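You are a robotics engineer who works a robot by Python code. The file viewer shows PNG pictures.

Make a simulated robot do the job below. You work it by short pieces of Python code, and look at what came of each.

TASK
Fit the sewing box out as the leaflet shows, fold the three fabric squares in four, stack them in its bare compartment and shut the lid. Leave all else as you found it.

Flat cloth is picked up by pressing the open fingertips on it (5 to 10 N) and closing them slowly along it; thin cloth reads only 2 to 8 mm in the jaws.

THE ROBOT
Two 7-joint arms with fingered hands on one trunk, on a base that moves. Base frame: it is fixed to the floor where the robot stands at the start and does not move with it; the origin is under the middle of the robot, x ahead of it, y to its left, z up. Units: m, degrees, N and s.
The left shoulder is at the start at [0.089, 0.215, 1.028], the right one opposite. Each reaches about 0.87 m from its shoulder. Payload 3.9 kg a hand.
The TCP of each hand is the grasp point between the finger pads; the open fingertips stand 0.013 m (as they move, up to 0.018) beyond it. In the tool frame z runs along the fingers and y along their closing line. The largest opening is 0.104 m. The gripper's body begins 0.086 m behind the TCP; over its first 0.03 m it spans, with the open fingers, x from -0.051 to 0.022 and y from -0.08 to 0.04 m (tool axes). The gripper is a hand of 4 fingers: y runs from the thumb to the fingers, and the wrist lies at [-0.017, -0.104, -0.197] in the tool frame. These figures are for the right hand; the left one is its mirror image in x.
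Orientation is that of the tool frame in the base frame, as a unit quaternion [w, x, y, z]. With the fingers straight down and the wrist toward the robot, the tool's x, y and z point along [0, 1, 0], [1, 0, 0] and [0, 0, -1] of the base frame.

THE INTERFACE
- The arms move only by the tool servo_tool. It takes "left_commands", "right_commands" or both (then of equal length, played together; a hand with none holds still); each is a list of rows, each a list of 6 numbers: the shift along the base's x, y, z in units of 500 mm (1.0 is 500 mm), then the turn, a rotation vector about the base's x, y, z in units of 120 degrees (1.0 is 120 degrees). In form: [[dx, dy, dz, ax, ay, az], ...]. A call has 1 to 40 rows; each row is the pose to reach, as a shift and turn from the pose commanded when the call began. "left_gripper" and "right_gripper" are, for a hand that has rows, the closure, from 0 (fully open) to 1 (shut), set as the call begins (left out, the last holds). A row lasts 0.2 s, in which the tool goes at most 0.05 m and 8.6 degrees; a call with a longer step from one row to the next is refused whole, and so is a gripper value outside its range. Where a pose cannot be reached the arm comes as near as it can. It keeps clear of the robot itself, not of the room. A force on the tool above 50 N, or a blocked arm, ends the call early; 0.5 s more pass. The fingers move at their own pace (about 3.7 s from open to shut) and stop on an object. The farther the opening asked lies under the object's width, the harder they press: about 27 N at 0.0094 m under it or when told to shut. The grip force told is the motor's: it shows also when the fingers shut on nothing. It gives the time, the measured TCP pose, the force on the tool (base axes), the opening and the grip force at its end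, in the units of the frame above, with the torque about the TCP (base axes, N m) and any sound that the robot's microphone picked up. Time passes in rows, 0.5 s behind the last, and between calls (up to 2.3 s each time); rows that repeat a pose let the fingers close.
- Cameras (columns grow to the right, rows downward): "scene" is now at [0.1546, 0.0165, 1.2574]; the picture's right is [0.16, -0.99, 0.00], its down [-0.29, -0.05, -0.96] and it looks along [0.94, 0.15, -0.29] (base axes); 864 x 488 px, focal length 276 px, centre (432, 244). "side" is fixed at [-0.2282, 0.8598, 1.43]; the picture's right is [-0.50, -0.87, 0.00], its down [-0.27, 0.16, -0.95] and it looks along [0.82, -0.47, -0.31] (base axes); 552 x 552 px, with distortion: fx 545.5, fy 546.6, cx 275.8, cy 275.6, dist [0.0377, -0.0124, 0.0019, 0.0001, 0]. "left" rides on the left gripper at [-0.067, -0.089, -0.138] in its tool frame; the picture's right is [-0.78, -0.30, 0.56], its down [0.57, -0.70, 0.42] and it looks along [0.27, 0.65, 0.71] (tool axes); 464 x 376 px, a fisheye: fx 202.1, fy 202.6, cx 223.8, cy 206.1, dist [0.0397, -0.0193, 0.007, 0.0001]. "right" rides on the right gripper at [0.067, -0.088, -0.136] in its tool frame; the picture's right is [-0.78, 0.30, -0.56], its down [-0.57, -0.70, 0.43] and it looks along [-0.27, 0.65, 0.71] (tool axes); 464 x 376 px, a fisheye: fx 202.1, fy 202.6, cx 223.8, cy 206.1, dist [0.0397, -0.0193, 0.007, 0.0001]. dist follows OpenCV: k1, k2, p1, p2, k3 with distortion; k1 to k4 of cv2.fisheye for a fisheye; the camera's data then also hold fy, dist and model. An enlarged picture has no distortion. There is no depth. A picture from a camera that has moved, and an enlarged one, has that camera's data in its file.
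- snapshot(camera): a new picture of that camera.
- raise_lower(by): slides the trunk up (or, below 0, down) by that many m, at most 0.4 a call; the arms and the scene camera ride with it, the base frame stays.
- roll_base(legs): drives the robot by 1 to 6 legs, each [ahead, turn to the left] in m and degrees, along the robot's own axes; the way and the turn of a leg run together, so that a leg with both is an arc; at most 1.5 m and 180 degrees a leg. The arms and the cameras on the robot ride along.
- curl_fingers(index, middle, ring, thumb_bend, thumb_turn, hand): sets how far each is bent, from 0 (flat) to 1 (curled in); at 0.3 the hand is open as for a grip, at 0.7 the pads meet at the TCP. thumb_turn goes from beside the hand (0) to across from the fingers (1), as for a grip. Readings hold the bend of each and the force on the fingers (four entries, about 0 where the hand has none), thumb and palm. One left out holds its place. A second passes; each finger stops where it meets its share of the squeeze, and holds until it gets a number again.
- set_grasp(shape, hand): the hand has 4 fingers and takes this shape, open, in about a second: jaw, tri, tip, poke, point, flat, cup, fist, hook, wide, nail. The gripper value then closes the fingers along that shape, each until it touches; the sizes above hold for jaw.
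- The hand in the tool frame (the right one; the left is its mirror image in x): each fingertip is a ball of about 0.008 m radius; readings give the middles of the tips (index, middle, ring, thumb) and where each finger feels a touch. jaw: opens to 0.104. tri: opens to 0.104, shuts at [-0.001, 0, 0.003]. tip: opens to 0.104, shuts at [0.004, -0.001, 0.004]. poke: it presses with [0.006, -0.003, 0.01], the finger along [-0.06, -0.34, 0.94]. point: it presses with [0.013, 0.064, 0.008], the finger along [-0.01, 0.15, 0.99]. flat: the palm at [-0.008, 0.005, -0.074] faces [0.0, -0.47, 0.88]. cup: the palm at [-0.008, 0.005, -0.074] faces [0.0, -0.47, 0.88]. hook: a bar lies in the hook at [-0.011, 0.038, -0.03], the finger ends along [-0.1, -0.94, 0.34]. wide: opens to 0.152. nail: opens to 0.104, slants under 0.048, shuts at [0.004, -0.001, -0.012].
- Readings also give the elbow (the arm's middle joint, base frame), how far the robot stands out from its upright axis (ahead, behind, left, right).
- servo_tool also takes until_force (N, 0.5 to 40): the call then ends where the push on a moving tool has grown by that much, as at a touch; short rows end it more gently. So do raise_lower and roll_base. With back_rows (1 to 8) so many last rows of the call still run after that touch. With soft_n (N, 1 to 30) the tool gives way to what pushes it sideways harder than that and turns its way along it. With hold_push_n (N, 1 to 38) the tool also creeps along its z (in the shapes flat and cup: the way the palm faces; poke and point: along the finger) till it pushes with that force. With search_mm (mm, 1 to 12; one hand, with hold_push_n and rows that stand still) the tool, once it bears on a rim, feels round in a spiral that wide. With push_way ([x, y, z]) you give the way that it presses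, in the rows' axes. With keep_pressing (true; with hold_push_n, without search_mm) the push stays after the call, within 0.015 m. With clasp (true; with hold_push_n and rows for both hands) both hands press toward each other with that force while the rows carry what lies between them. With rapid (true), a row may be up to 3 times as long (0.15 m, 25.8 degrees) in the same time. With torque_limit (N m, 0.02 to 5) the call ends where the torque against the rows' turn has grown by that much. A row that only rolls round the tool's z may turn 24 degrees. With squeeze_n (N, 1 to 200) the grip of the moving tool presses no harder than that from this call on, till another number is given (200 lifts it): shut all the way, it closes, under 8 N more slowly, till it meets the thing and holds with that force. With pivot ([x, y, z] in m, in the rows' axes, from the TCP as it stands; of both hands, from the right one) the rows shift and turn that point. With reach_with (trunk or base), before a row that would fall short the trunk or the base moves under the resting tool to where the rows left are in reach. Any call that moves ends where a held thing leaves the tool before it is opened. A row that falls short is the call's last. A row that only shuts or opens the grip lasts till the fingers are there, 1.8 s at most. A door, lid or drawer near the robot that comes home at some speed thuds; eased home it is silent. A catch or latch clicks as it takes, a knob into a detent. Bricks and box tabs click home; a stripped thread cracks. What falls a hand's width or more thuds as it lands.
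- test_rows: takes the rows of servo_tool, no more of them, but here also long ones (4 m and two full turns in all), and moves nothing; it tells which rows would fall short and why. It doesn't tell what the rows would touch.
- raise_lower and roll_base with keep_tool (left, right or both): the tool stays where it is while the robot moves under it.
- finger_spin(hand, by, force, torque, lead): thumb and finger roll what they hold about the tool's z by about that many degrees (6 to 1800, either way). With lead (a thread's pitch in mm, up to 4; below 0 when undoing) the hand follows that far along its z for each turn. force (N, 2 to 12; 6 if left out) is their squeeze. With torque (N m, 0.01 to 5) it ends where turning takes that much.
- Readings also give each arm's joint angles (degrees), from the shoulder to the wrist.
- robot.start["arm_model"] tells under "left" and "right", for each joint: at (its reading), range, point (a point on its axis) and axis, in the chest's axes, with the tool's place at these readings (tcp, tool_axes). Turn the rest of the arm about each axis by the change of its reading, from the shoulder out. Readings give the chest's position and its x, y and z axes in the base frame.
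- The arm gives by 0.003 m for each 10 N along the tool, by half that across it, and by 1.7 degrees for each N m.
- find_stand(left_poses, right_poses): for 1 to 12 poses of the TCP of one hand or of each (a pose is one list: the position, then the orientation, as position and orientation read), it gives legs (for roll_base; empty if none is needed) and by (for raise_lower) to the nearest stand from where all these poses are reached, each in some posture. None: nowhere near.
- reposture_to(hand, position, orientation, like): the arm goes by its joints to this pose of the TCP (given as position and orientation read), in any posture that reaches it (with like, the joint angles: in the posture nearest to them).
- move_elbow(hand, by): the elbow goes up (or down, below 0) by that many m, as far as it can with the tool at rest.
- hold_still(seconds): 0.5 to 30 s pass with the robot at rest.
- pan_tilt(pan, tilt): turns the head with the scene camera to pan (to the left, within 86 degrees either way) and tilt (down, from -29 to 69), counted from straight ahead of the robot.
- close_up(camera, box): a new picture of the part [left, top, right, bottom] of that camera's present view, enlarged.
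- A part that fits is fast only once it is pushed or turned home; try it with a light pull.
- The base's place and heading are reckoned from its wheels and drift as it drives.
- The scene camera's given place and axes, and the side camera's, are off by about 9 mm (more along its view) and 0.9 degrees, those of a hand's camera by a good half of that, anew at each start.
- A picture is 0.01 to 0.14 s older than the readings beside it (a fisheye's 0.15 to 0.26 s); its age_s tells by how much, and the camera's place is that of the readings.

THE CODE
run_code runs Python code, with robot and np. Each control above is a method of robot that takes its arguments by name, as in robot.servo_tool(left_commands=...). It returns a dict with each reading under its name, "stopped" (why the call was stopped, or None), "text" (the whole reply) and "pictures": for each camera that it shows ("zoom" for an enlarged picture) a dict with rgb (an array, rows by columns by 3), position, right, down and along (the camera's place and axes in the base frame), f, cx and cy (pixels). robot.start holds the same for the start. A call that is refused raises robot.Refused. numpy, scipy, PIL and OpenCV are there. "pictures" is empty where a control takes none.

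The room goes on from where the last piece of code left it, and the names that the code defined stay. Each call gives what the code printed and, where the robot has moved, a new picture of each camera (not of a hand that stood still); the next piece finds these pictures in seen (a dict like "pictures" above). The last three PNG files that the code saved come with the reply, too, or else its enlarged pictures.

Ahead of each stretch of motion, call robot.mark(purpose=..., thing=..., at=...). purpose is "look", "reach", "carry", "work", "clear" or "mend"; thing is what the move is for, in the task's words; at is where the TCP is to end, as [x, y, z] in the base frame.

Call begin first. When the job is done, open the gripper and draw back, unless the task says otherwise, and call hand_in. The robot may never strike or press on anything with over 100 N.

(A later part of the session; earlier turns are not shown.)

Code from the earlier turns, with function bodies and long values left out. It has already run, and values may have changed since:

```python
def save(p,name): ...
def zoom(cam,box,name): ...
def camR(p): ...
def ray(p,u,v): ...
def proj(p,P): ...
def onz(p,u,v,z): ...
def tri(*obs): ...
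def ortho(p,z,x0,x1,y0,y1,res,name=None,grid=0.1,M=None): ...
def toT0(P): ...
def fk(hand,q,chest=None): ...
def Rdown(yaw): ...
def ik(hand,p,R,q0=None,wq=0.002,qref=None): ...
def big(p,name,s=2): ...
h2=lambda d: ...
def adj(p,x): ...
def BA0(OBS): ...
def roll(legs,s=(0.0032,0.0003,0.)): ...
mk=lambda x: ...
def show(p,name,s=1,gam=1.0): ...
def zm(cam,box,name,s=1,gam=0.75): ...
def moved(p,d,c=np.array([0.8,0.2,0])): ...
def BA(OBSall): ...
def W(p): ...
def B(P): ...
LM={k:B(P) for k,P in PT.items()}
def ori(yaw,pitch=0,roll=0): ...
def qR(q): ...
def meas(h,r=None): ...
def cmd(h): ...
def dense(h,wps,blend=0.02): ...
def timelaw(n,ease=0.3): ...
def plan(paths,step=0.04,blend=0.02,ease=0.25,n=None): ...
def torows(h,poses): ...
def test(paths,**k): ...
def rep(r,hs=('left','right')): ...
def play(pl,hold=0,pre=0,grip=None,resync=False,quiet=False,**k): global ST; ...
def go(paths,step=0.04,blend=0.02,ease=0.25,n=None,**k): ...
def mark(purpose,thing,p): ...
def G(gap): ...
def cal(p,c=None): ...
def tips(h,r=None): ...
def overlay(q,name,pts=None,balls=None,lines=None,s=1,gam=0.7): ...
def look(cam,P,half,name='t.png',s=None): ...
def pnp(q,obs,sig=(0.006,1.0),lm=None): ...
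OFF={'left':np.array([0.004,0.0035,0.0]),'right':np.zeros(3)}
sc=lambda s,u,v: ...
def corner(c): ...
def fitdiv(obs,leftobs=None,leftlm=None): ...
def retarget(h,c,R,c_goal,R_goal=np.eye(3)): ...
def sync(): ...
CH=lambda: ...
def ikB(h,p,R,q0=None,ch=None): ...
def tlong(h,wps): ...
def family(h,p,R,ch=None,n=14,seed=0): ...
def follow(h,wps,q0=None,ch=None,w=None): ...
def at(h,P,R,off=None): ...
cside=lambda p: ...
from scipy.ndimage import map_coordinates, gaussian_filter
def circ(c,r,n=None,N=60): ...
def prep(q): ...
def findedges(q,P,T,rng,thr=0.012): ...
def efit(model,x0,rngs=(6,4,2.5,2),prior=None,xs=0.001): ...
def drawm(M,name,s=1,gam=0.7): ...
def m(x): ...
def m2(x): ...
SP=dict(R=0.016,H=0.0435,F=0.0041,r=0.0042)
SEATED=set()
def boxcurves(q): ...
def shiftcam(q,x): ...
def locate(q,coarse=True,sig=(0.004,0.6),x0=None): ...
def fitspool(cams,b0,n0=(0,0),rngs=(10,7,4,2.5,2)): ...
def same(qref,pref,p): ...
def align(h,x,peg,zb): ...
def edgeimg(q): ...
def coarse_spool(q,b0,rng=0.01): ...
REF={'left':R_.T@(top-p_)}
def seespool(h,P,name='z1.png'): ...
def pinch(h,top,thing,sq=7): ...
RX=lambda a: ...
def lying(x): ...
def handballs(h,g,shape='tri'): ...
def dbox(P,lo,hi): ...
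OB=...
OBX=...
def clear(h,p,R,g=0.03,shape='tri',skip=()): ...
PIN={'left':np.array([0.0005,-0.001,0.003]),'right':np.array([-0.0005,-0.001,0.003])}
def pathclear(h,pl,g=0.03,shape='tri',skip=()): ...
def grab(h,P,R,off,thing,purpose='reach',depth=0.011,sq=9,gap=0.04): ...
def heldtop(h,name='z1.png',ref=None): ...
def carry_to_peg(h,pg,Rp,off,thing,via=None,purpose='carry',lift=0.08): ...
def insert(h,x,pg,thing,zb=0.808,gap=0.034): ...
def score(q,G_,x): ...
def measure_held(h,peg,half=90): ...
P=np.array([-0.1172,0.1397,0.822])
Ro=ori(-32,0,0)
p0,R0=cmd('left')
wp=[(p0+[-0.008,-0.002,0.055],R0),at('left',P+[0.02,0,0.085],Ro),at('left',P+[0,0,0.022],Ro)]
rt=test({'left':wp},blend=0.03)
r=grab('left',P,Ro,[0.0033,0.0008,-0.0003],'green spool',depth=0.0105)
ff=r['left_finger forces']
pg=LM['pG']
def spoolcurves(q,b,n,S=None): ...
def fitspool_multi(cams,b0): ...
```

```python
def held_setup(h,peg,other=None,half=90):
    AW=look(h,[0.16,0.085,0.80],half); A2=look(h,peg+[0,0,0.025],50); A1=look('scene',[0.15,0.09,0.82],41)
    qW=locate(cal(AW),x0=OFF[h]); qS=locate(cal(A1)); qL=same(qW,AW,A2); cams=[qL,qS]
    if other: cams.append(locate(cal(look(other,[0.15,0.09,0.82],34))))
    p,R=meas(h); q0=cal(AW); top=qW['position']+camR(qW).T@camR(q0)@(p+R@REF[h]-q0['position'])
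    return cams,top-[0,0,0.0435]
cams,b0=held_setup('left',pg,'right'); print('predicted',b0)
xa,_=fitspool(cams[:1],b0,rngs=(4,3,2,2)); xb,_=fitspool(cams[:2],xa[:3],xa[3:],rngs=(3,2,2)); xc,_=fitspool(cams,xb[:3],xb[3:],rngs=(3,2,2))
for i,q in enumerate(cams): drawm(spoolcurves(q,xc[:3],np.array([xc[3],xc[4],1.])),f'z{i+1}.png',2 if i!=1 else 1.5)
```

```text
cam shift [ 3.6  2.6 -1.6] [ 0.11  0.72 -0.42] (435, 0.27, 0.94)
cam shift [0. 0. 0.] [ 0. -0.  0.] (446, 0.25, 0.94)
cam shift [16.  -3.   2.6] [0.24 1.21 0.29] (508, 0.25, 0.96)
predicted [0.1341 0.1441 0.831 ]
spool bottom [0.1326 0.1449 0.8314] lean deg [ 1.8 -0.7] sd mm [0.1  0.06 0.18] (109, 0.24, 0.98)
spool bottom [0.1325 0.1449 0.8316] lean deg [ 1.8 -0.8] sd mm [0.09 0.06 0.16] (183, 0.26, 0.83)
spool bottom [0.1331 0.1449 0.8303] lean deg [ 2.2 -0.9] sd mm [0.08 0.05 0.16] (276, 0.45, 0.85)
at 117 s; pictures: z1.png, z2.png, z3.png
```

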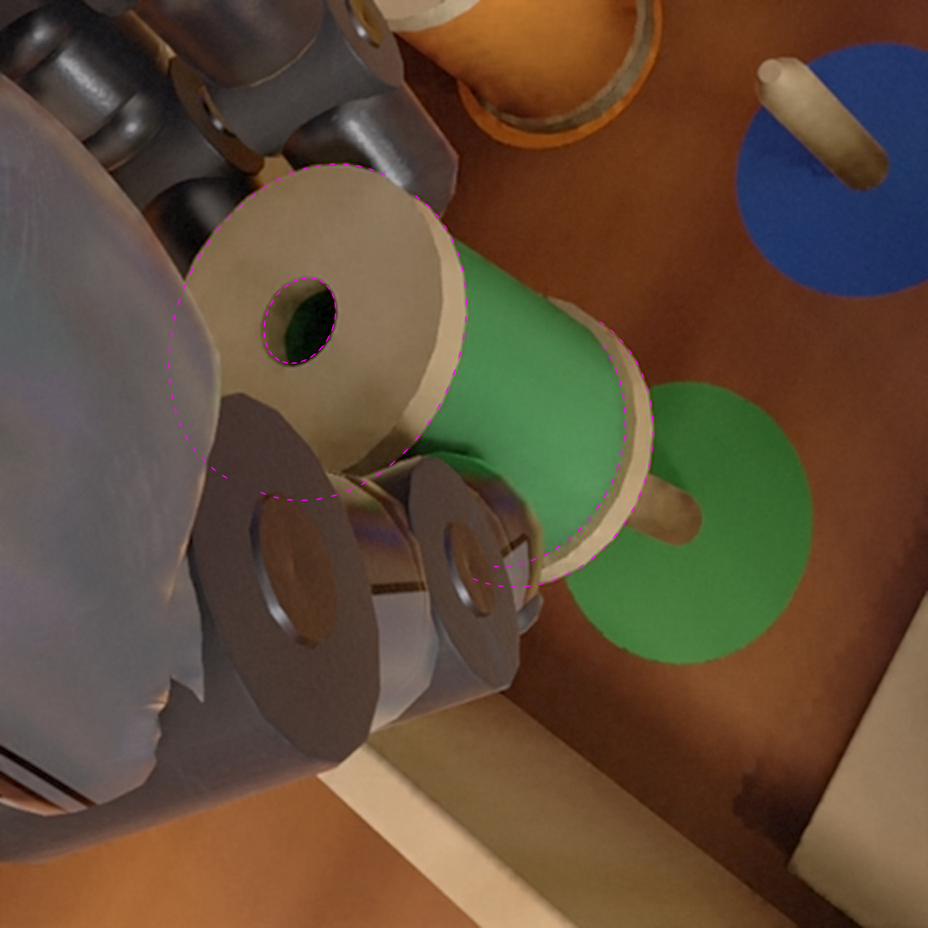

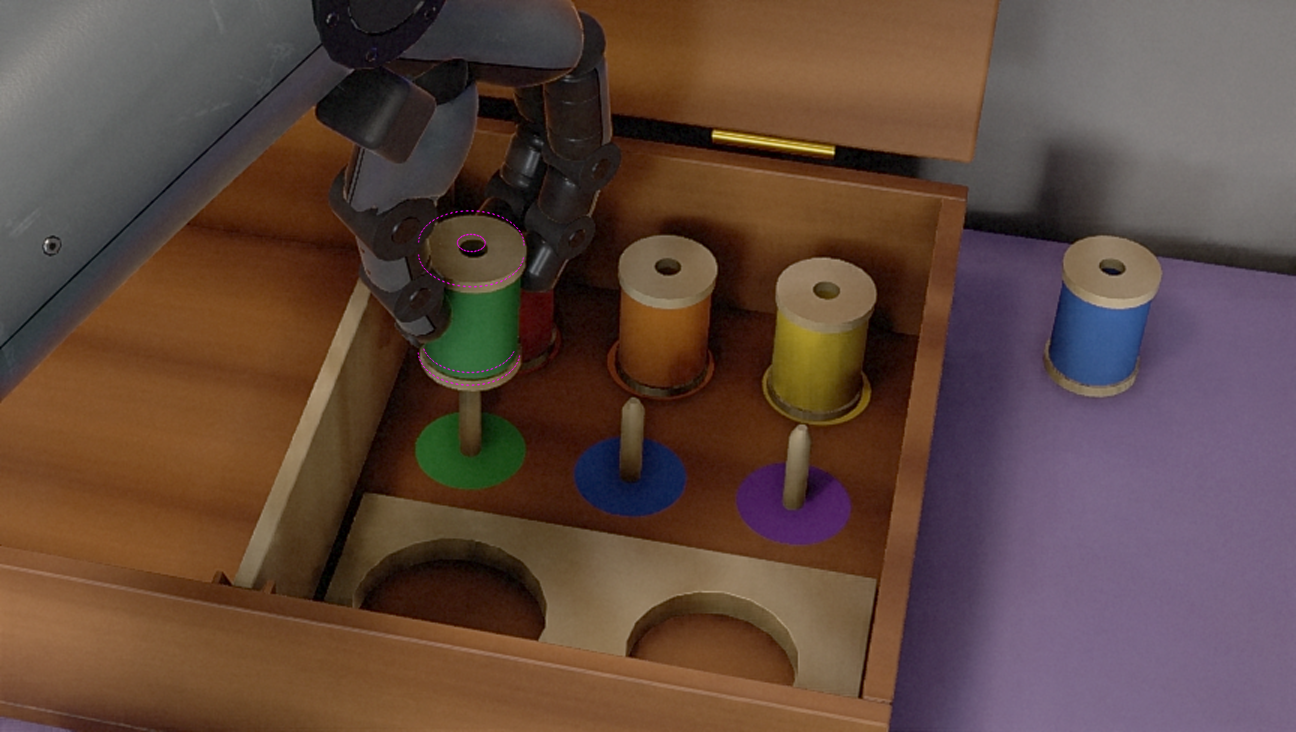

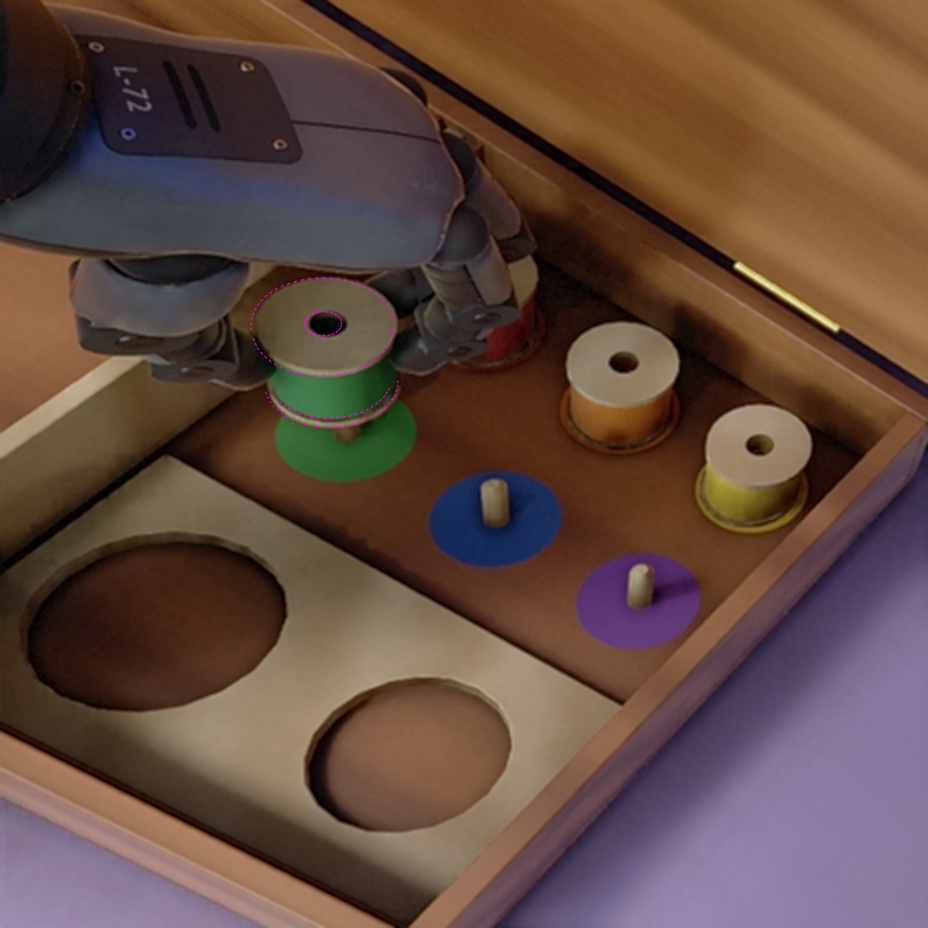

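```python
def locate(q,coarse=True,sig=(0.004,0.6),x0=None):
    prep(q); x0=np.zeros(6) if x0 is None else np.r_[x0,0,0,0]
    if coarse:
        G_=edgeimg(q); P=np.vstack([P[v] for _,P,_,v in boxcurves(q)]); g=np.arange(-0.009,0.0091,0.00075)
        D=np.array([x0[:3]+a*q['right']+b*q['down'] for a in g for b in g]); uv=proj(q,P[None]-D[:,None]); x0[:3]=D[map_coordinates(G_,[uv[...,1],uv[...,0]],order=1).sum(1).argmax()]
    x0[3:]+=0.0005
    x,sd,st=efit(lambda x:boxcurves(shiftcam(q,x)),x0,rngs=(8,5,3,2,2),prior=lambda x:np.r_[x[:3]/sig[0],x[3:]/np.radians(sig[1])])
    print('cam shift',(x[:3]*1000).round(1),np.degrees(x[3:]).round(2),st); return shiftcam(q,x)
x=np.array([0.1330,0.1449,0.8295,0.035,-0.015])
ok=insert('left',x,pg,'green spool',zb=0.807,gap=0.034)
A1=look('scene',[0.15,0.09,0.82],41); overlay(cal(A1),'z1.png',s=1)
```

```text
t 118.7 stopped None chest [-0.5498 -0.0096  1.1512]
  left p [0.1301 0.1412 0.8426] yaw -31.9 z [ 0.034 -0.013 -0.999] off [ 0.8 -0.4  1.2] F [ 0.  -0.3 -0.1] gap 0.024 grip 8.8 ff [4.4, 3.3, 0.0, 0.0, 7.6, 0.0] 
    q [35.7, 26.8, -24.4, 86.7, 40.1, -67.9, -1.1] elbow [-0.28  0.31  0.96]
  >> left_touch: [[-0.0054, 0.0148, 0.0047], [0.0077, 0.0132, 0.0037], -, [-0.0014, -0.014, 0.0027]]
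  >> left joints allow a turn about the tool's z of: [70.0, -130.0]
t 120.3 stopped None chest [-0.5498 -0.0096  1.1512]
  left p [0.1302 0.1412 0.8424] yaw -31.9 z [ 0.034 -0.013 -0.999] off [ 0.9 -0.4  1. ] F [ 0.1 -0.4  0.1] gap 0.0354 grip 0.0 ff [0.1, 0.1, 0.0, 0.1, 0.0, 0.1] 
    q [35.7, 26.8, -24.4, 86.6, 40.1, -67.8, -1.1] elbow [-0.28  0.32  0.96]
  >> left_mean force: [-0.15, -0.33, 0.02]
  >> right_mean force: [0.01, 0.1, 0.15]
  >> left joints allow a turn about the tool's z of: [70.0, -130.0]
at 120 s; pictures: scene, left, side, z1.png
```

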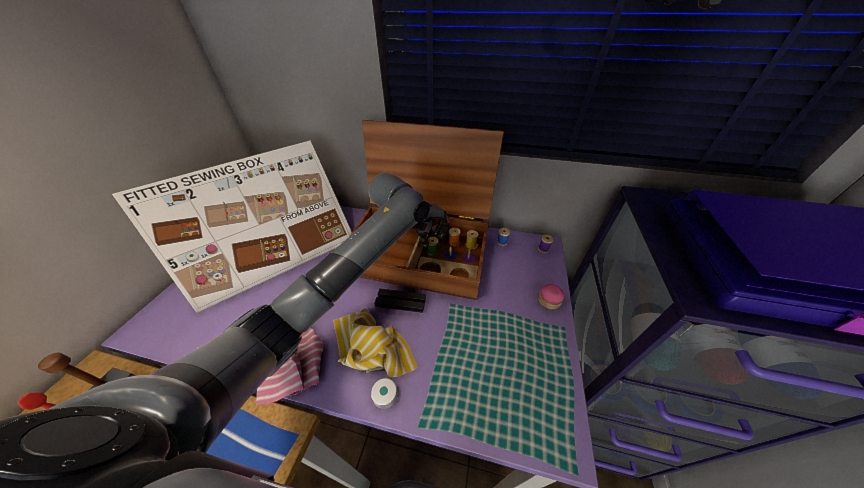

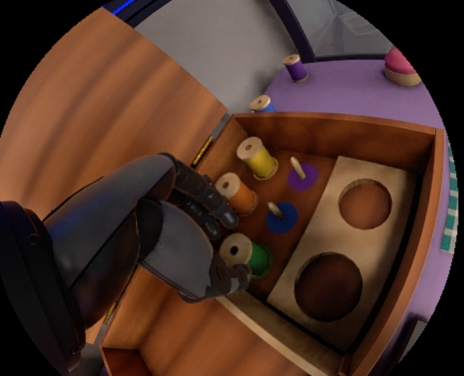

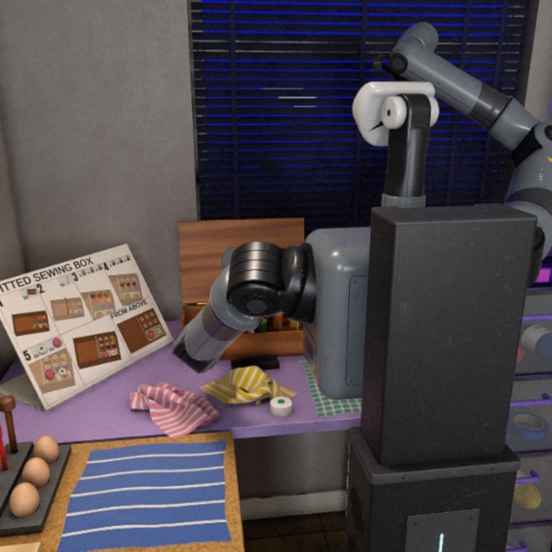

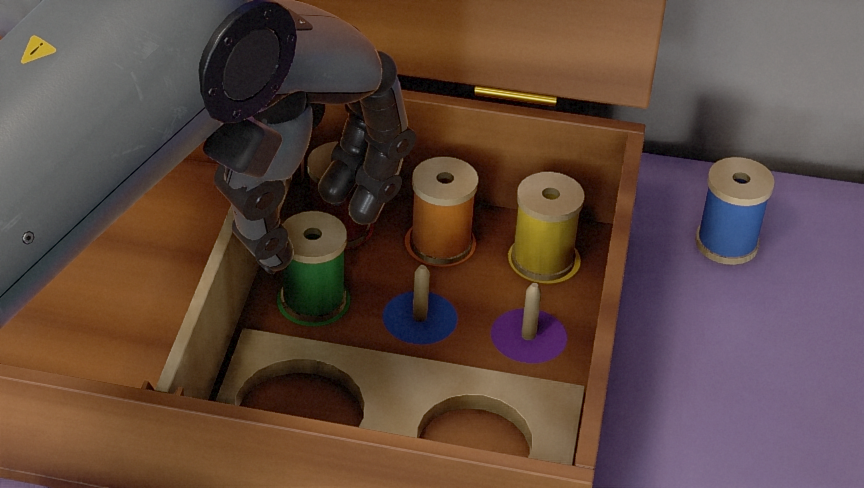

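```python
SEATED.add('G'); OB['wall']=([.297,-1,0],[.5,1,2]); OBX.pop('blue',None)
def clear(h,p,R,g=0.03,shape='tri',skip=(),top=4):
    C,rad=handballs(h,g,shape); P=np.array(p)+C@R.T; d={k:(dbox(P,*b)-rad) for k,b in {**OB,**OBX}.items() if k not in skip}
    if 'lid' not in skip:
        nl=np.array([-1,0,0.22]); nl/=np.linalg.norm(nl); ul=np.array([nl[2],0,-nl[0]]); Q=P-[0.2325,0,0.855]
        d['lid']=dbox(np.stack([Q@nl,Q[:,1],Q@ul],1),[-.009,0,-.002],[0,.372,.243])-rad
    return {k:(round(float(v.min())*1000),int(v.argmin())) for k,v in sorted(d.items(),key=lambda kv:kv[1].min())[:top]}
def wristdist(h,p,R,ch=None):
    ch=CH() if ch is None else np.array(ch); s=1 if h=='left' else -1
    return np.linalg.norm(np.array(p)+R@[0.017*s,-0.104,-0.197]-(ch+[0.095,s*0.2,0.015]))
print('left at its limit earlier',wristdist('left',[0.1114,0.1736,0.904],ori(-90),[-0.5894,-0.01,1.002]))
for nm,P in(('blue',[0.2294,-0.0516,0.8115]),('purple',[0.2252,-0.173,0.8115])):
    res=[]
    for yw in range(-60,100,10):
        for rl in(-20,-14,-7,0,7,14):
            for pt in(0,6,12):
                R=ori(yw,pt,rl); p=np.array(P)-R@PIN['right']; c=clear('right',p,R,0.04); w=wristdist('right',p,R)
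                res.append((list(c.values())[0][0],w,yw,rl,pt,c))
    for lim in(0.605,0.625):
        print(nm,lim)
        for t in sorted([t for t in res if t[1]<lim],key=lambda t:-t[0]+0.1*abs(t[3])+0.2*t[4])[:5]: print('   ',t[0],round(t[1],3),t[2:])
```

```text
left at its limit earlier 0.634515248043733
blue 0.605
    18 0.589 (-30, 14, 12, {'table': (18, 0), 'wall': (18, 15), 'rwall': (21, 2), 'back': (32, 0)})
    17 0.603 (-30, 7, 12, {'wall': (17, 15), 'rwall': (17, 2), 'table': (18, 0), 'back': (32, 0)})
    15 0.597 (-30, 14, 6, {'wall': (15, 15), 'table': (21, 0), 'rwall': (22, 2), 'back': (32, 0)})
    16 0.582 (-20, 14, 12, {'wall': (16, 15), 'table': (18, 0), 'rwall': (29, 2), 'back': (37, 0)})
    14 0.592 (-20, 7, 12, {'wall': (14, 15), 'table': (18, 0), 'rwall': (25, 2), 'back': (36, 0)})
blue 0.625
    17 0.613 (-40, 14, 0, {'wall': (17, 15), 'rwall': (17, 2), 'table': (22, 16), 'back': (27, 1)})
    18 0.589 (-30, 14, 12, {'table': (18, 0), 'wall': (18, 15), 'rwall': (21, 2), 'back': (32, 0)})
    17 0.603 (-30, 7, 12, {'wall': (17, 15), 'rwall': (17, 2), 'table': (18, 0), 'back': (32, 0)})
    15 0.606 (-40, 14, 6, {'rwall': (15, 2), 'wall': (19, 15), 'table': (21, 0), 'back': (27, 1)})
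    15 0.597 (-30, 14, 6, {'wall': (15, 15), 'table': (21, 0), 'rwall': (22, 2), 'back': (32, 0)})
purple 0.605
    22 0.603 (-60, 14, 0, {'table': (22, 16), 'wall': (34, 15), 'lid': (63, 12), 'drawers': (81, 18)})
    22 0.593 (-50, 14, 0, {'table': (22, 16), 'wall': (27, 15), 'lid': (78, 12), 'drawers': (81, 6)})
    21 0.586 (-40, 14, 0, {'wall': (21, 15), 'table': (22, 16), 'drawers': (78, 6), 'lid': (95, 12)})
    21 0.604 (-50, 7, 6, {'table': (21, 0), 'wall': (26, 15), 'lid': (54, 12), 'drawers': (89, 18)})
    21 0.591 (-40, 7, 6, {'table': (21, 0), 'wall': (21, 15), 'lid': (75, 12), 'drawers': (87, 6)})
purple 0.625
    23 0.623 (-60, 7, 0, {'table': (23, 16), 'wall': (31, 15), 'lid': (44, 12), 'drawers': (83, 18)})
    23 0.61 (-50, 7, 0, {'table': (23, 16), 'wall': (24, 15), 'lid': (57, 12), 'drawers': (85, 6)})
    22 0.603 (-60, 14, 0, {'table': (22, 16), 'wall': (34, 15), 'lid': (63, 12), 'drawers': (81, 18)})
    22 0.593 (-50, 14, 0, {'table': (22, 16), 'wall': (27, 15), 'lid': (78, 12), 'drawers': (81, 6)})
    22 0.622 (60, -14, 0, {'wall': (22, 19), 'drawers': (22, 11), 'table': (22, 13), 'pin': (97, 12)})
at 120 s; pictures: none, as the robot has not moved
```

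```python
Rb=ori(-18,5,3); P=np.array([0.2294,-0.0516,0.822])
p=P-[0,0,0.0105]-Rb@PIN['right']; print(clear('right',p,Rb,0.04),wristdist('right',p,Rb))
OFF['right']=np.array([0.003,0.0,0.0])
p0,R0=cmd('left')
wl=[(p0+[0,0,0.07],R0),([-0.06,0.31,0.97],ori(-55))]
wr=[at('right',[0.15,-0.09,1.02],Rb),at('right',P+[-0.004,0,0.08],Rb),at('right',P+[-0.002,0,0.022],Rb)]
pl=plan({'left':wl,'right':wr},blend=0.04); pathclear('right',pl['right'],0.05); pathclear('left',pl['left'],0.04)
follow('right',wr)
rt=test({'left':wl,'right':wr},blend=0.04); print(tlong('right',wr+[at('right',P+[0,0,-0.011],Rb)]))
```

```text
{'wall': (9, 15), 'table': (21, 0), 'rwall': (25, 2), 'lid': (32, 7)} 0.6096762893200766
{'wall': (9, 15, 17), 'rwall': (28, 1, 17), 'lid': (36, 7, 17), 'back': (41, 0, 16), 'drawers': (195, 19, 9), 'leaflet': (368, 12, 17)}
{'div': (8, 1, 0), 'back': (40, 18, 0), 'lid': (46, 18, 0), 'floor': (46, 0, 0), 'front': (78, 0, 8), 'lwall': (122, 0, 12)}
    [ 0.04 -0.16  1.34] [113.  65. -62.  90.  90. -98.  50.] 0.0 elbow [-0.26 -0.38  1.33]
    [ 0.06 -0.14  1.27] [106.  66. -65.  98.  84. -91.  60.] 0.0 elbow [-0.26 -0.39  1.3 ]
    [ 0.1  -0.12  1.16] [ 98.  63. -72. 103.  72. -83.  74.] 0.0 elbow [-0.23 -0.39  1.27]
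    [ 0.14 -0.1   1.05] [ 91.  54. -80.  99.  59. -78.  87.] 0.0 elbow [-0.21 -0.36  1.22]
    [ 0.19 -0.07  0.96] [ 85.  40. -86.  81.  51. -69.  90.] 0.0 elbow [-0.18 -0.31  1.17]
    [ 0.22 -0.05  0.87] [ 80.  26. -90.  61.  49. -59.  90.] 0.0 elbow [-0.17 -0.25  1.13]
    [ 0.23 -0.05  0.85] [ 79.  25. -91.  58.  48. -57.  90.] 0.0 elbow [-0.17 -0.25  1.11]
18 rows: every row is in reach
left fingertips at the last pose, as now bent (base frame): [[0.924, 0.381, 0.967], [0.943, 0.384, 0.968], [0.955, 0.42, 1.025], [0.921, 0.431, 0.969]]
right fingertips at the last pose, as now bent (base frame): [[1.109, -0.064, 0.85], [1.095, -0.082, 0.848], [1.079, -0.1, 0.851], [1.01, 0.003, 0.841]]
every row is in reach
at 120 s; pictures: scene, side
```

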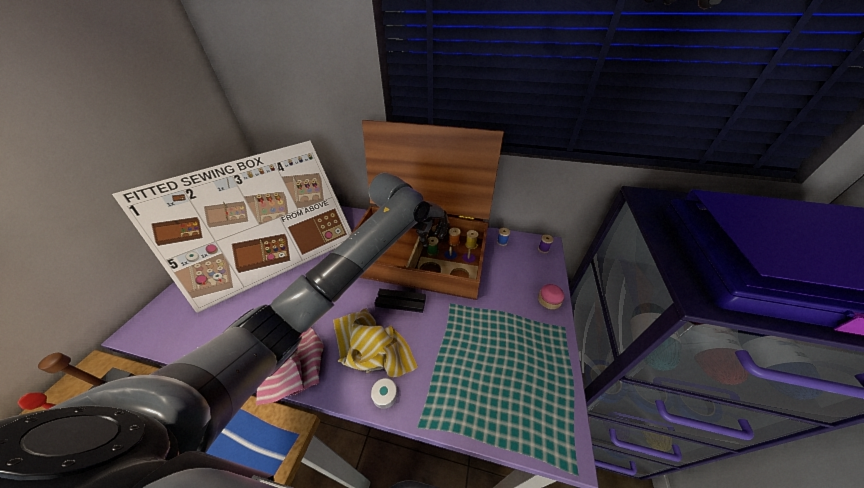

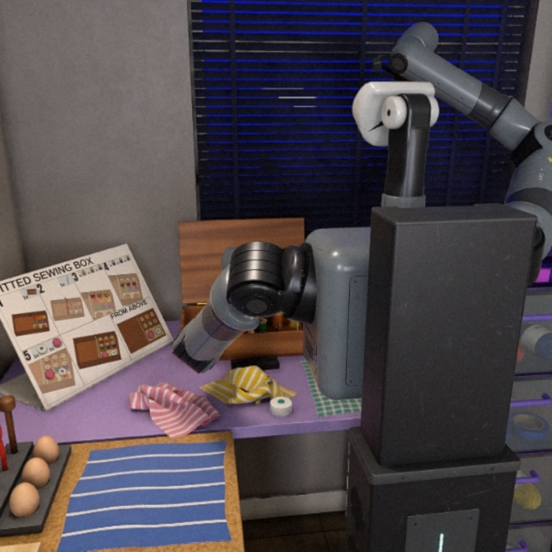

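```python
mark('reach','blue spool',wr[-1][0])
ST=robot.set_grasp(shape='tri',hand='right')
r=go({'left':wl,'right':wr},blend=0.04,grip={'right':G(0.042)}); print(r['right_fingertips'])
A2=look('right',P+[0,0,-0.005],55); overlay(cal(A2),'z1.png',LM,tips('right'),s=1.5,gam=.6)
A1=look('scene',P,41); overlay(cal(A1),'z2.png',LM,tips('right'),s=1.5,gam=.6)
A3=look('left',P,32); overlay(cal(A3),'z3.png',LM,tips('right'),s=1.5,gam=.6)
```

```text
t 125.3 stopped None chest [-0.5499 -0.0097  1.1504]
  left p [-0.0597  0.3096  0.9704] yaw -54.7 z [ 0.004 -0.003 -1.   ] off [ 0.3 -0.4  0.4] F [ 0.4 -0.2  0.1] gap 0.0354 grip 0.0 ff [0.1, 0.1, 0.0, 0.0, 0.0, 0.0] 
    q [12.8, 46.8, 13.5, 120.3, 79.1, -98.2, -25.1] elbow [-0.4   0.43  0.97]
  right p [ 0.225  -0.0515  0.8468] yaw -17.8 z [ 0.101  0.021 -0.995] off [-0.2 -0.  -0.3] F [-0.2  0.5  0. ] gap 0.0418 grip 0.1 ff [0.0, 0.1, 0.1, 0.1, 0.1, 0.0] 
    q [78.4, 24.5, -90.6, 58.0, 46.8, -57.1, 89.9] elbow [-0.17 -0.25  1.11]
  >> left joints allow a turn about the tool's z of: [160.0, -170.0]
  >> right joints allow a turn about the tool's z of: [30.0, -50.0]
[[0.009, 0.0276, 0.0042], [-0.0103, 0.0293, 0.0048], [-0.0301, -0.0076, -0.0538], [0.0005, -0.0288, 0.0027]]
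at 125 s; pictures: scene, right, left, side, z1.png, z2.png, z3.png
```

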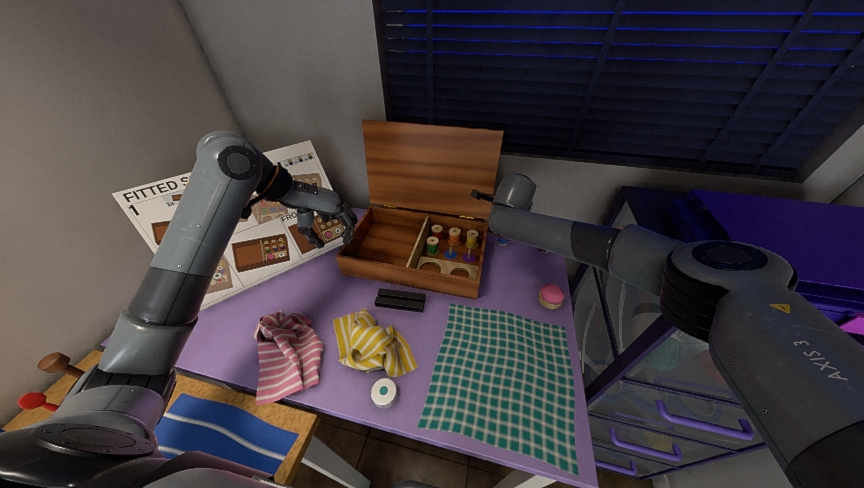

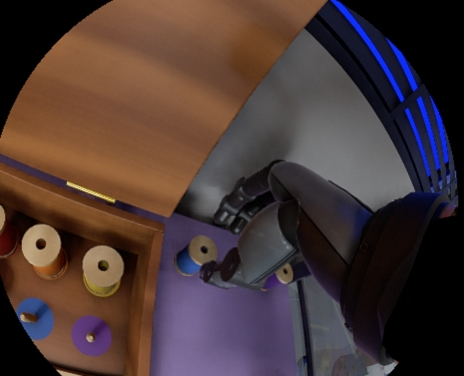

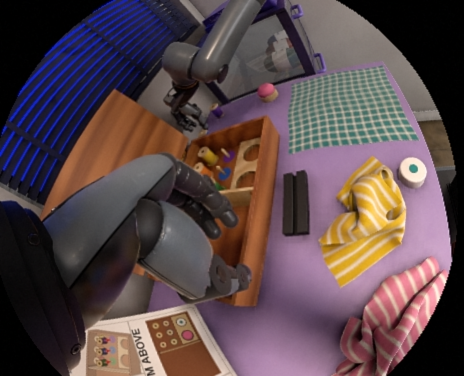

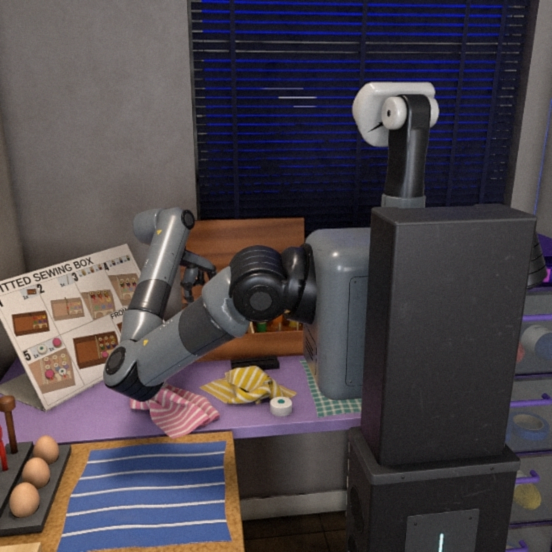

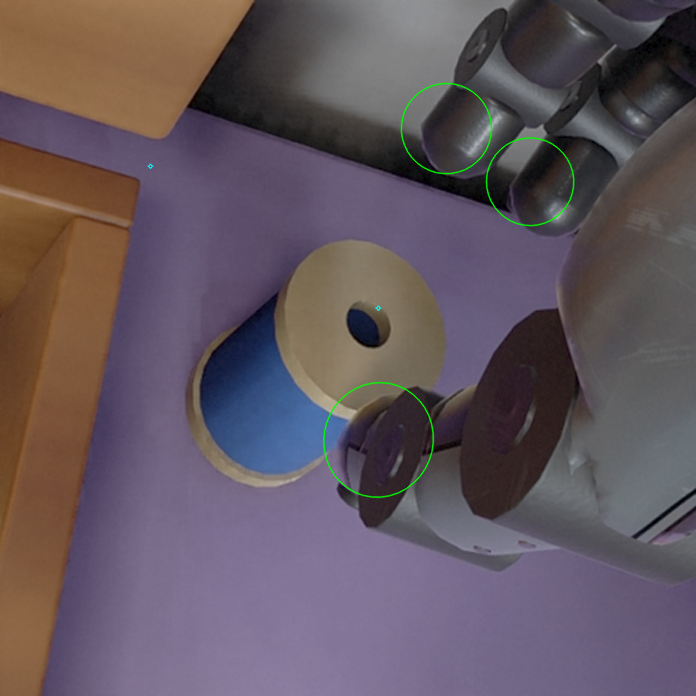

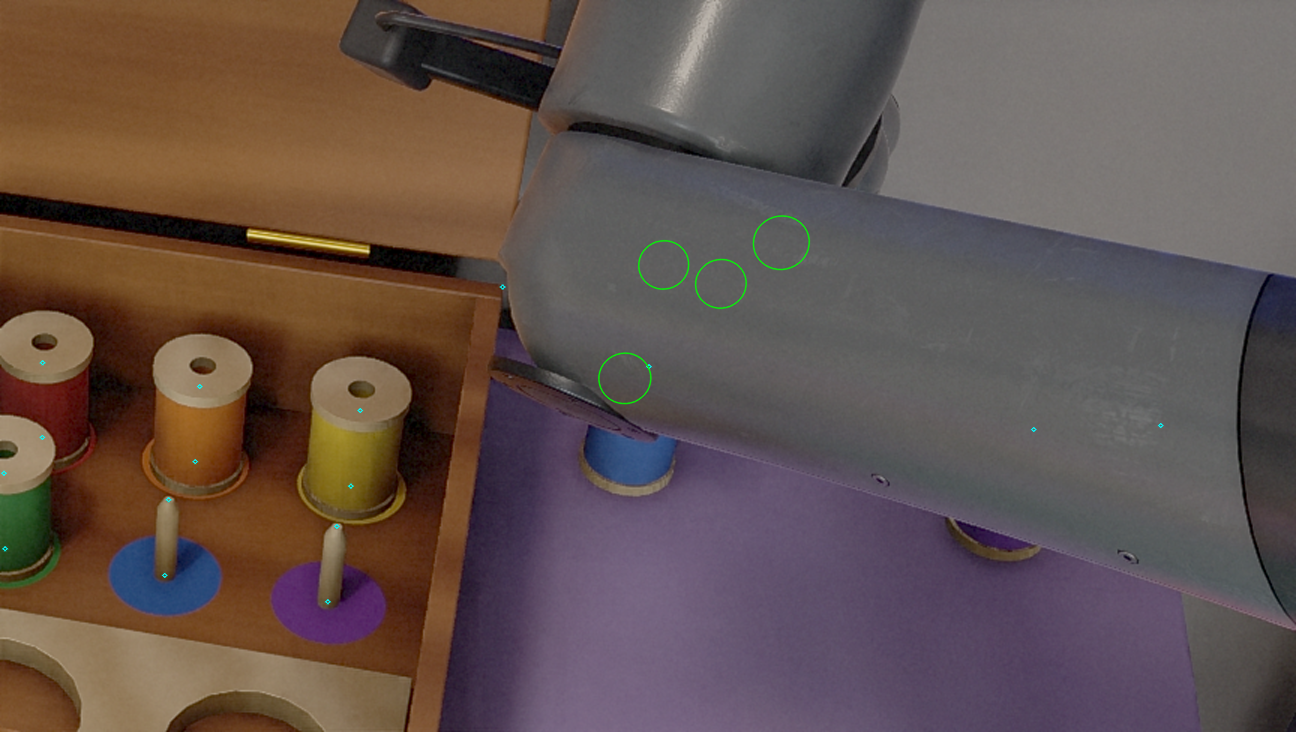

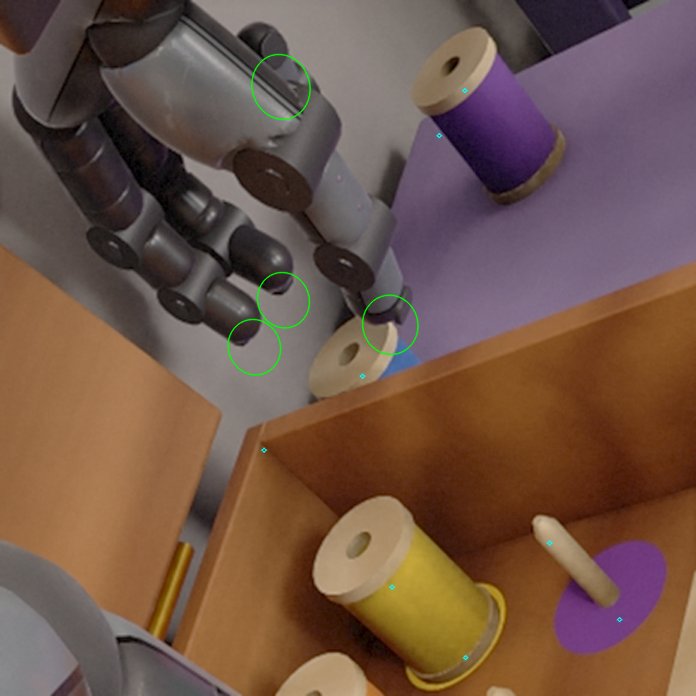

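```python
def loc_pts(q,obs,s):
    return pnp(q,{k:sc(s,*v) for k,v in obs.items()},sig=(0.005,0.7))
AW=look('right',[0.16,0.03,0.81],90); qW=locate(cal(AW)); qR2=same(qW,AW,A2)
qL2=loc_pts(cal(A3),dict(purple=(451,66),blue=(349,353),BR=(249,428),pP=(540,521),dP=(610,598)),1.5)
T=tips('right')
for i,(a,b) in {0:((460,143),(236,319)),1:((549,198),(267,266)),3:((388,445),(381,298))}.items():
    Pt,e=tri((qR2,*sc(1.5,*a)),(qL2,*sc(1.5,*b))); print(i,((Pt-T[i])*1000).round(1),e*1000)
xs,_=fitspool([qR2],coarse_spool(qR2,P-[0,0,0.0435]),rngs=(6,4,2.5,2))
top=seespool('right',P)
```

```text
cam shift [ 4.3 -2.2  0.7] [ 0.19  0.2  -0.03] (339, 0.27, 0.94)
pnp shift [ 3.8  0.5 -2.6] turn [ 0.38  0.4  -0.14] rms 0.33 max 0.7 BR
0 [ 2.9 -4.6 -0.6] [0.9449 0.9449]
1 [ 1.3 -5.   0.8] [0.6359 0.6359]
3 [ 4.4 -6.2 -4. ] [0.548 0.548]
spool bottom [ 0.2291 -0.0507  0.7791] lean deg [ 0.3 -0.8] sd mm [0.09 0.09 0.21] (131, 0.23, 0.98)
spool bottom [ 0.2257 -0.0491  0.7789] lean deg [ 0.1 -0.7] sd mm [0.09 0.09 0.21] (131, 0.23, 0.99)
top [ 0.2257 -0.0496  0.8224] off [ 3.7 -2.  -0.4]
at 125 s; pictures: z1.png
```

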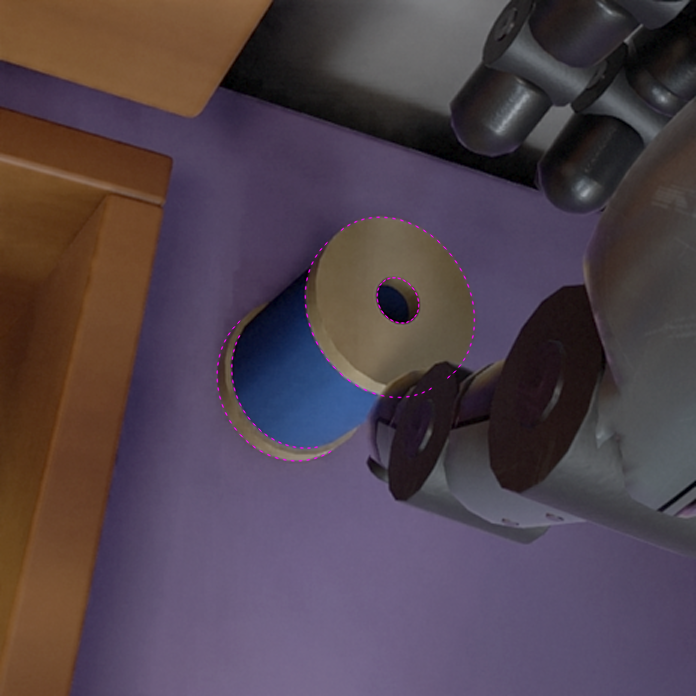

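```python
OFF['right']=np.array([0.003,-0.005,-0.0005]); P=np.array([0.2293,-0.0513,0.822])
r=grab('right',P,Rb,OFF['right'],'blue spool',depth=0.0115)
ff=r['right_finger forces']; assert min(ff[0],ff[1],ff[4])>1.0
REF['right']=heldtop('right')
```

```text
t 128.2 stopped None chest [-0.5499 -0.0096  1.1504]
  right p [ 0.2271 -0.0463  0.8148] yaw -17.8 z [ 0.101  0.021 -0.995] off [-0.1 -0.1  0.5] F [-0.2  0.2  0.1] gap 0.024 grip 6.9 ff [2.7, 2.8, 0.0, 0.0, 5.4, 0.0] 
    q [75.9, 19.9, -91.5, 51.3, 45.5, -54.0, 90.0] elbow [-0.18 -0.23  1.09]
  >> left_mean force: [0.04, -0.33, 0.07]
  >> right_mean force: [-0.04, 0.33, 0.24]
  >> right_touch: [[0.0053, 0.0136, 0.0025], [-0.0081, 0.0137, 0.0037], -, [-0.0009, -0.0155, 0.0035]]
  >> right joints allow a turn about the tool's z of: [20.0, -40.0]
[[0.0076, 0.0193, 0.004], [-0.0109, 0.0198, 0.0042], [-0.0291, -0.007, -0.0616], [0.0005, -0.0205, 0.0028]]
spool bottom [ 0.2262 -0.0493  0.7812] lean deg [ 0.3 -1.9] sd mm [0.12 0.1  0.2 ] (108, 0.23, 0.94)
top in tool [-0.004   0.0015 -0.0101]
at 128 s; pictures: scene, right, side, z1.png
```

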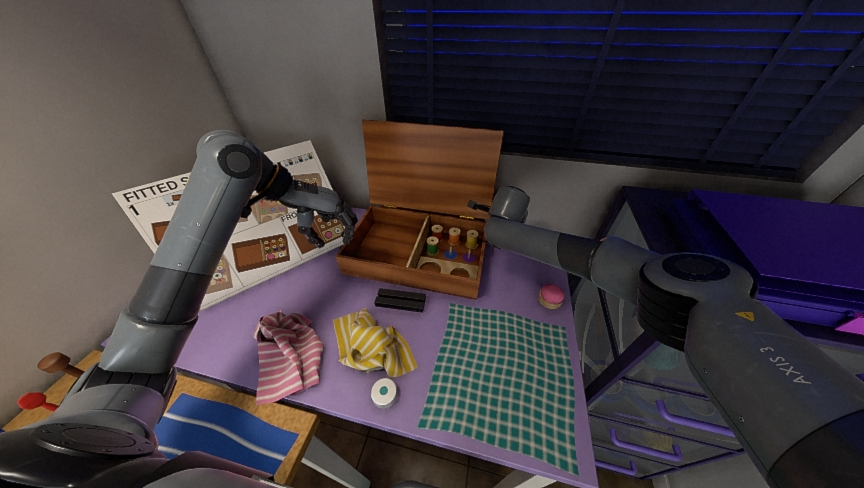

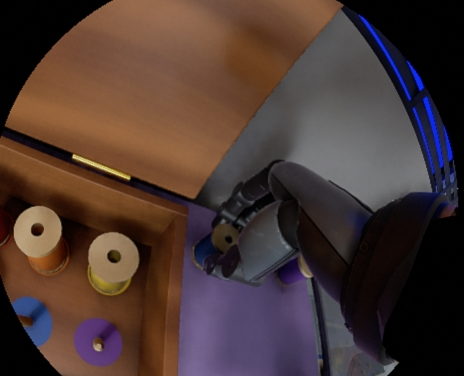

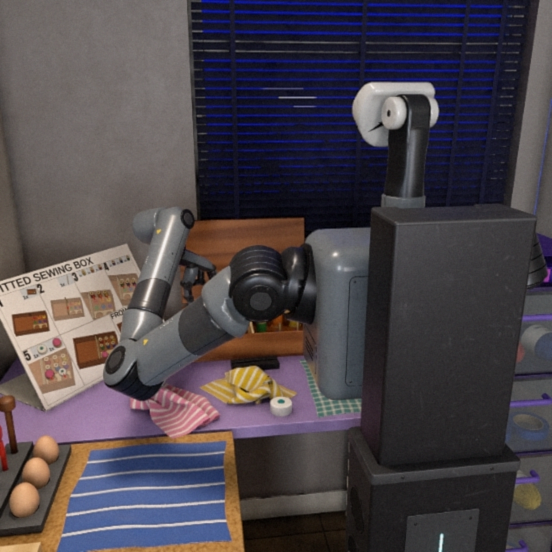

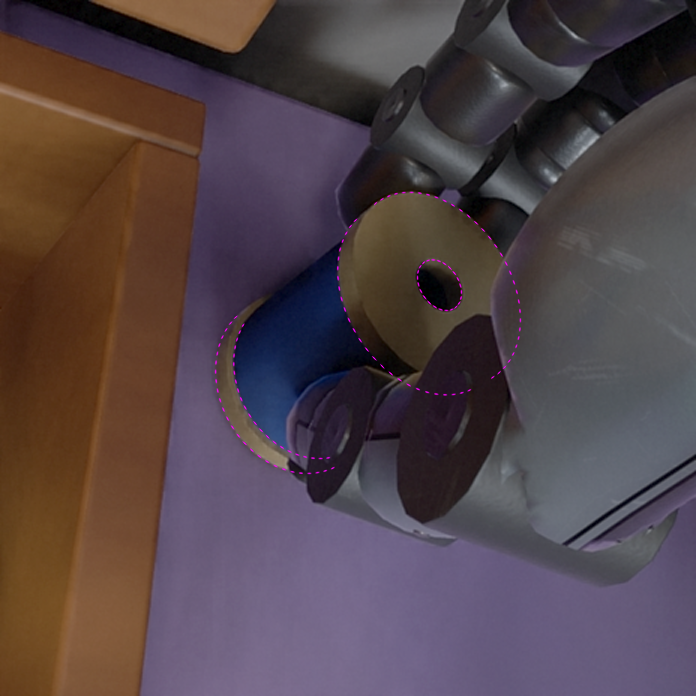

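```python
def carry_to_peg(h,pg,Rp,off,thing,via,purpose='carry'):
    wp=via+[at(h,[pg[0],pg[1]-0.012*(h=='right'),0.908],Rp,off),at(h,[pg[0],pg[1],0.860],Rp,off)]
    pathclear(h,plan({h:wp},blend=0.03)[h]); rt=test({h:wp},blend=0.03,step=0.036); assert 'every row' in rt['text']
    mark(purpose,thing,wp[-1][0]); r=go({h:wp},blend=0.03,step=0.036); assert not r['stopped']
def measure_held(h,pg,other):
    cams,b0=held_setup(h,pg,other); print('predicted',b0)
    xa,_=fitspool(cams[:1],b0,rngs=(5,4,3,2,2)); xc,_=fitspool(cams,xa[:3],xa[3:],rngs=(4,3,2,2)); print('to peg',((xc[:3]-pg)*1000).round(1))
    for i,q in enumerate(cams): drawm(spoolcurves(q,xc[:3],np.array([xc[3],xc[4],1.])),f'z{i+1}.png',1.5 if i!=1 else 1,gam=.6)
    return xc
p0,R0=cmd('right'); pg=LM['pB']; Rp=ori(50,5,3)
carry_to_peg('right',pg,Rp,[0.003,-0.005,-0.0005],'blue spool',[(p0+[-0.006,0,0.05],R0),at('right',[0.165,-0.04,0.915],ori(5,5,3))])
x=measure_held('right',pg,'left')
```

```text
{'wall': (18, 15, 0), 'rwall': (22, 2, 0), 'lid': (29, 7, 0), 'table': (29, 0, 0), 'back': (35, 0, 1), 'div': (46, 14, 15)}
18 rows: every row is in reach
right fingertips at the last pose, as now bent (base frame): [[1.036, 0.155, 0.862], [1.045, 0.138, 0.861], [1.028, 0.104, 0.924], [1.005, 0.129, 0.859]]
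t 132.2 stopped None chest [-0.55   -0.0095  1.152 ]
  right p [0.1295 0.0979 0.8637] yaw 49.6 z [ 0.016  0.101 -0.995] off [-0.4  0.4  0.1] F [-0.6  0.3  0. ] gap 0.0229 grip 8.9 ff [3.6, 3.8, 0.0, 0.0, 7.4, 0.0] 
    q [82.0, 27.6, -87.9, 71.5, 81.4, -31.7, 18.0] elbow [-0.17 -0.25  1.14]
  >> right_touch: [[0.0053, 0.0145, 0.0022], [-0.0083, 0.0145, 0.0028], -, [-0.0007, -0.0151, 0.0029]]
  >> right joints allow a turn about the tool's z of: [0.0, 0.0]
cam shift [-1.3 -0.2 -1.2] [-0.31 -0.45 -0.14] (440, 0.44, 0.95)
cam shift [-2.3  0.5  0.3] [-0.04 -0.11 -0.04] (471, 0.49, 0.91)
cam shift [ 1.   0.4 -7.7] [ 0.36 -0.24 -0.17] (281, 0.28, 0.95)
predicted [0.1333 0.0943 0.8296]
spool bottom [0.1327 0.0934 0.8299] lean deg [ 0.1 -0.1] sd mm [0.11 0.08 0.19] (109, 0.24, 1.0)
spool bottom [0.1336 0.0938 0.8282] lean deg [-0.1 -0. ] sd mm [0.06 0.05 0.05] (358, 0.27, 0.85)
to peg [0.9 2.1 7.7]
at 132 s; pictures: scene, right, side, z1.png, z2.png, z3.png
```

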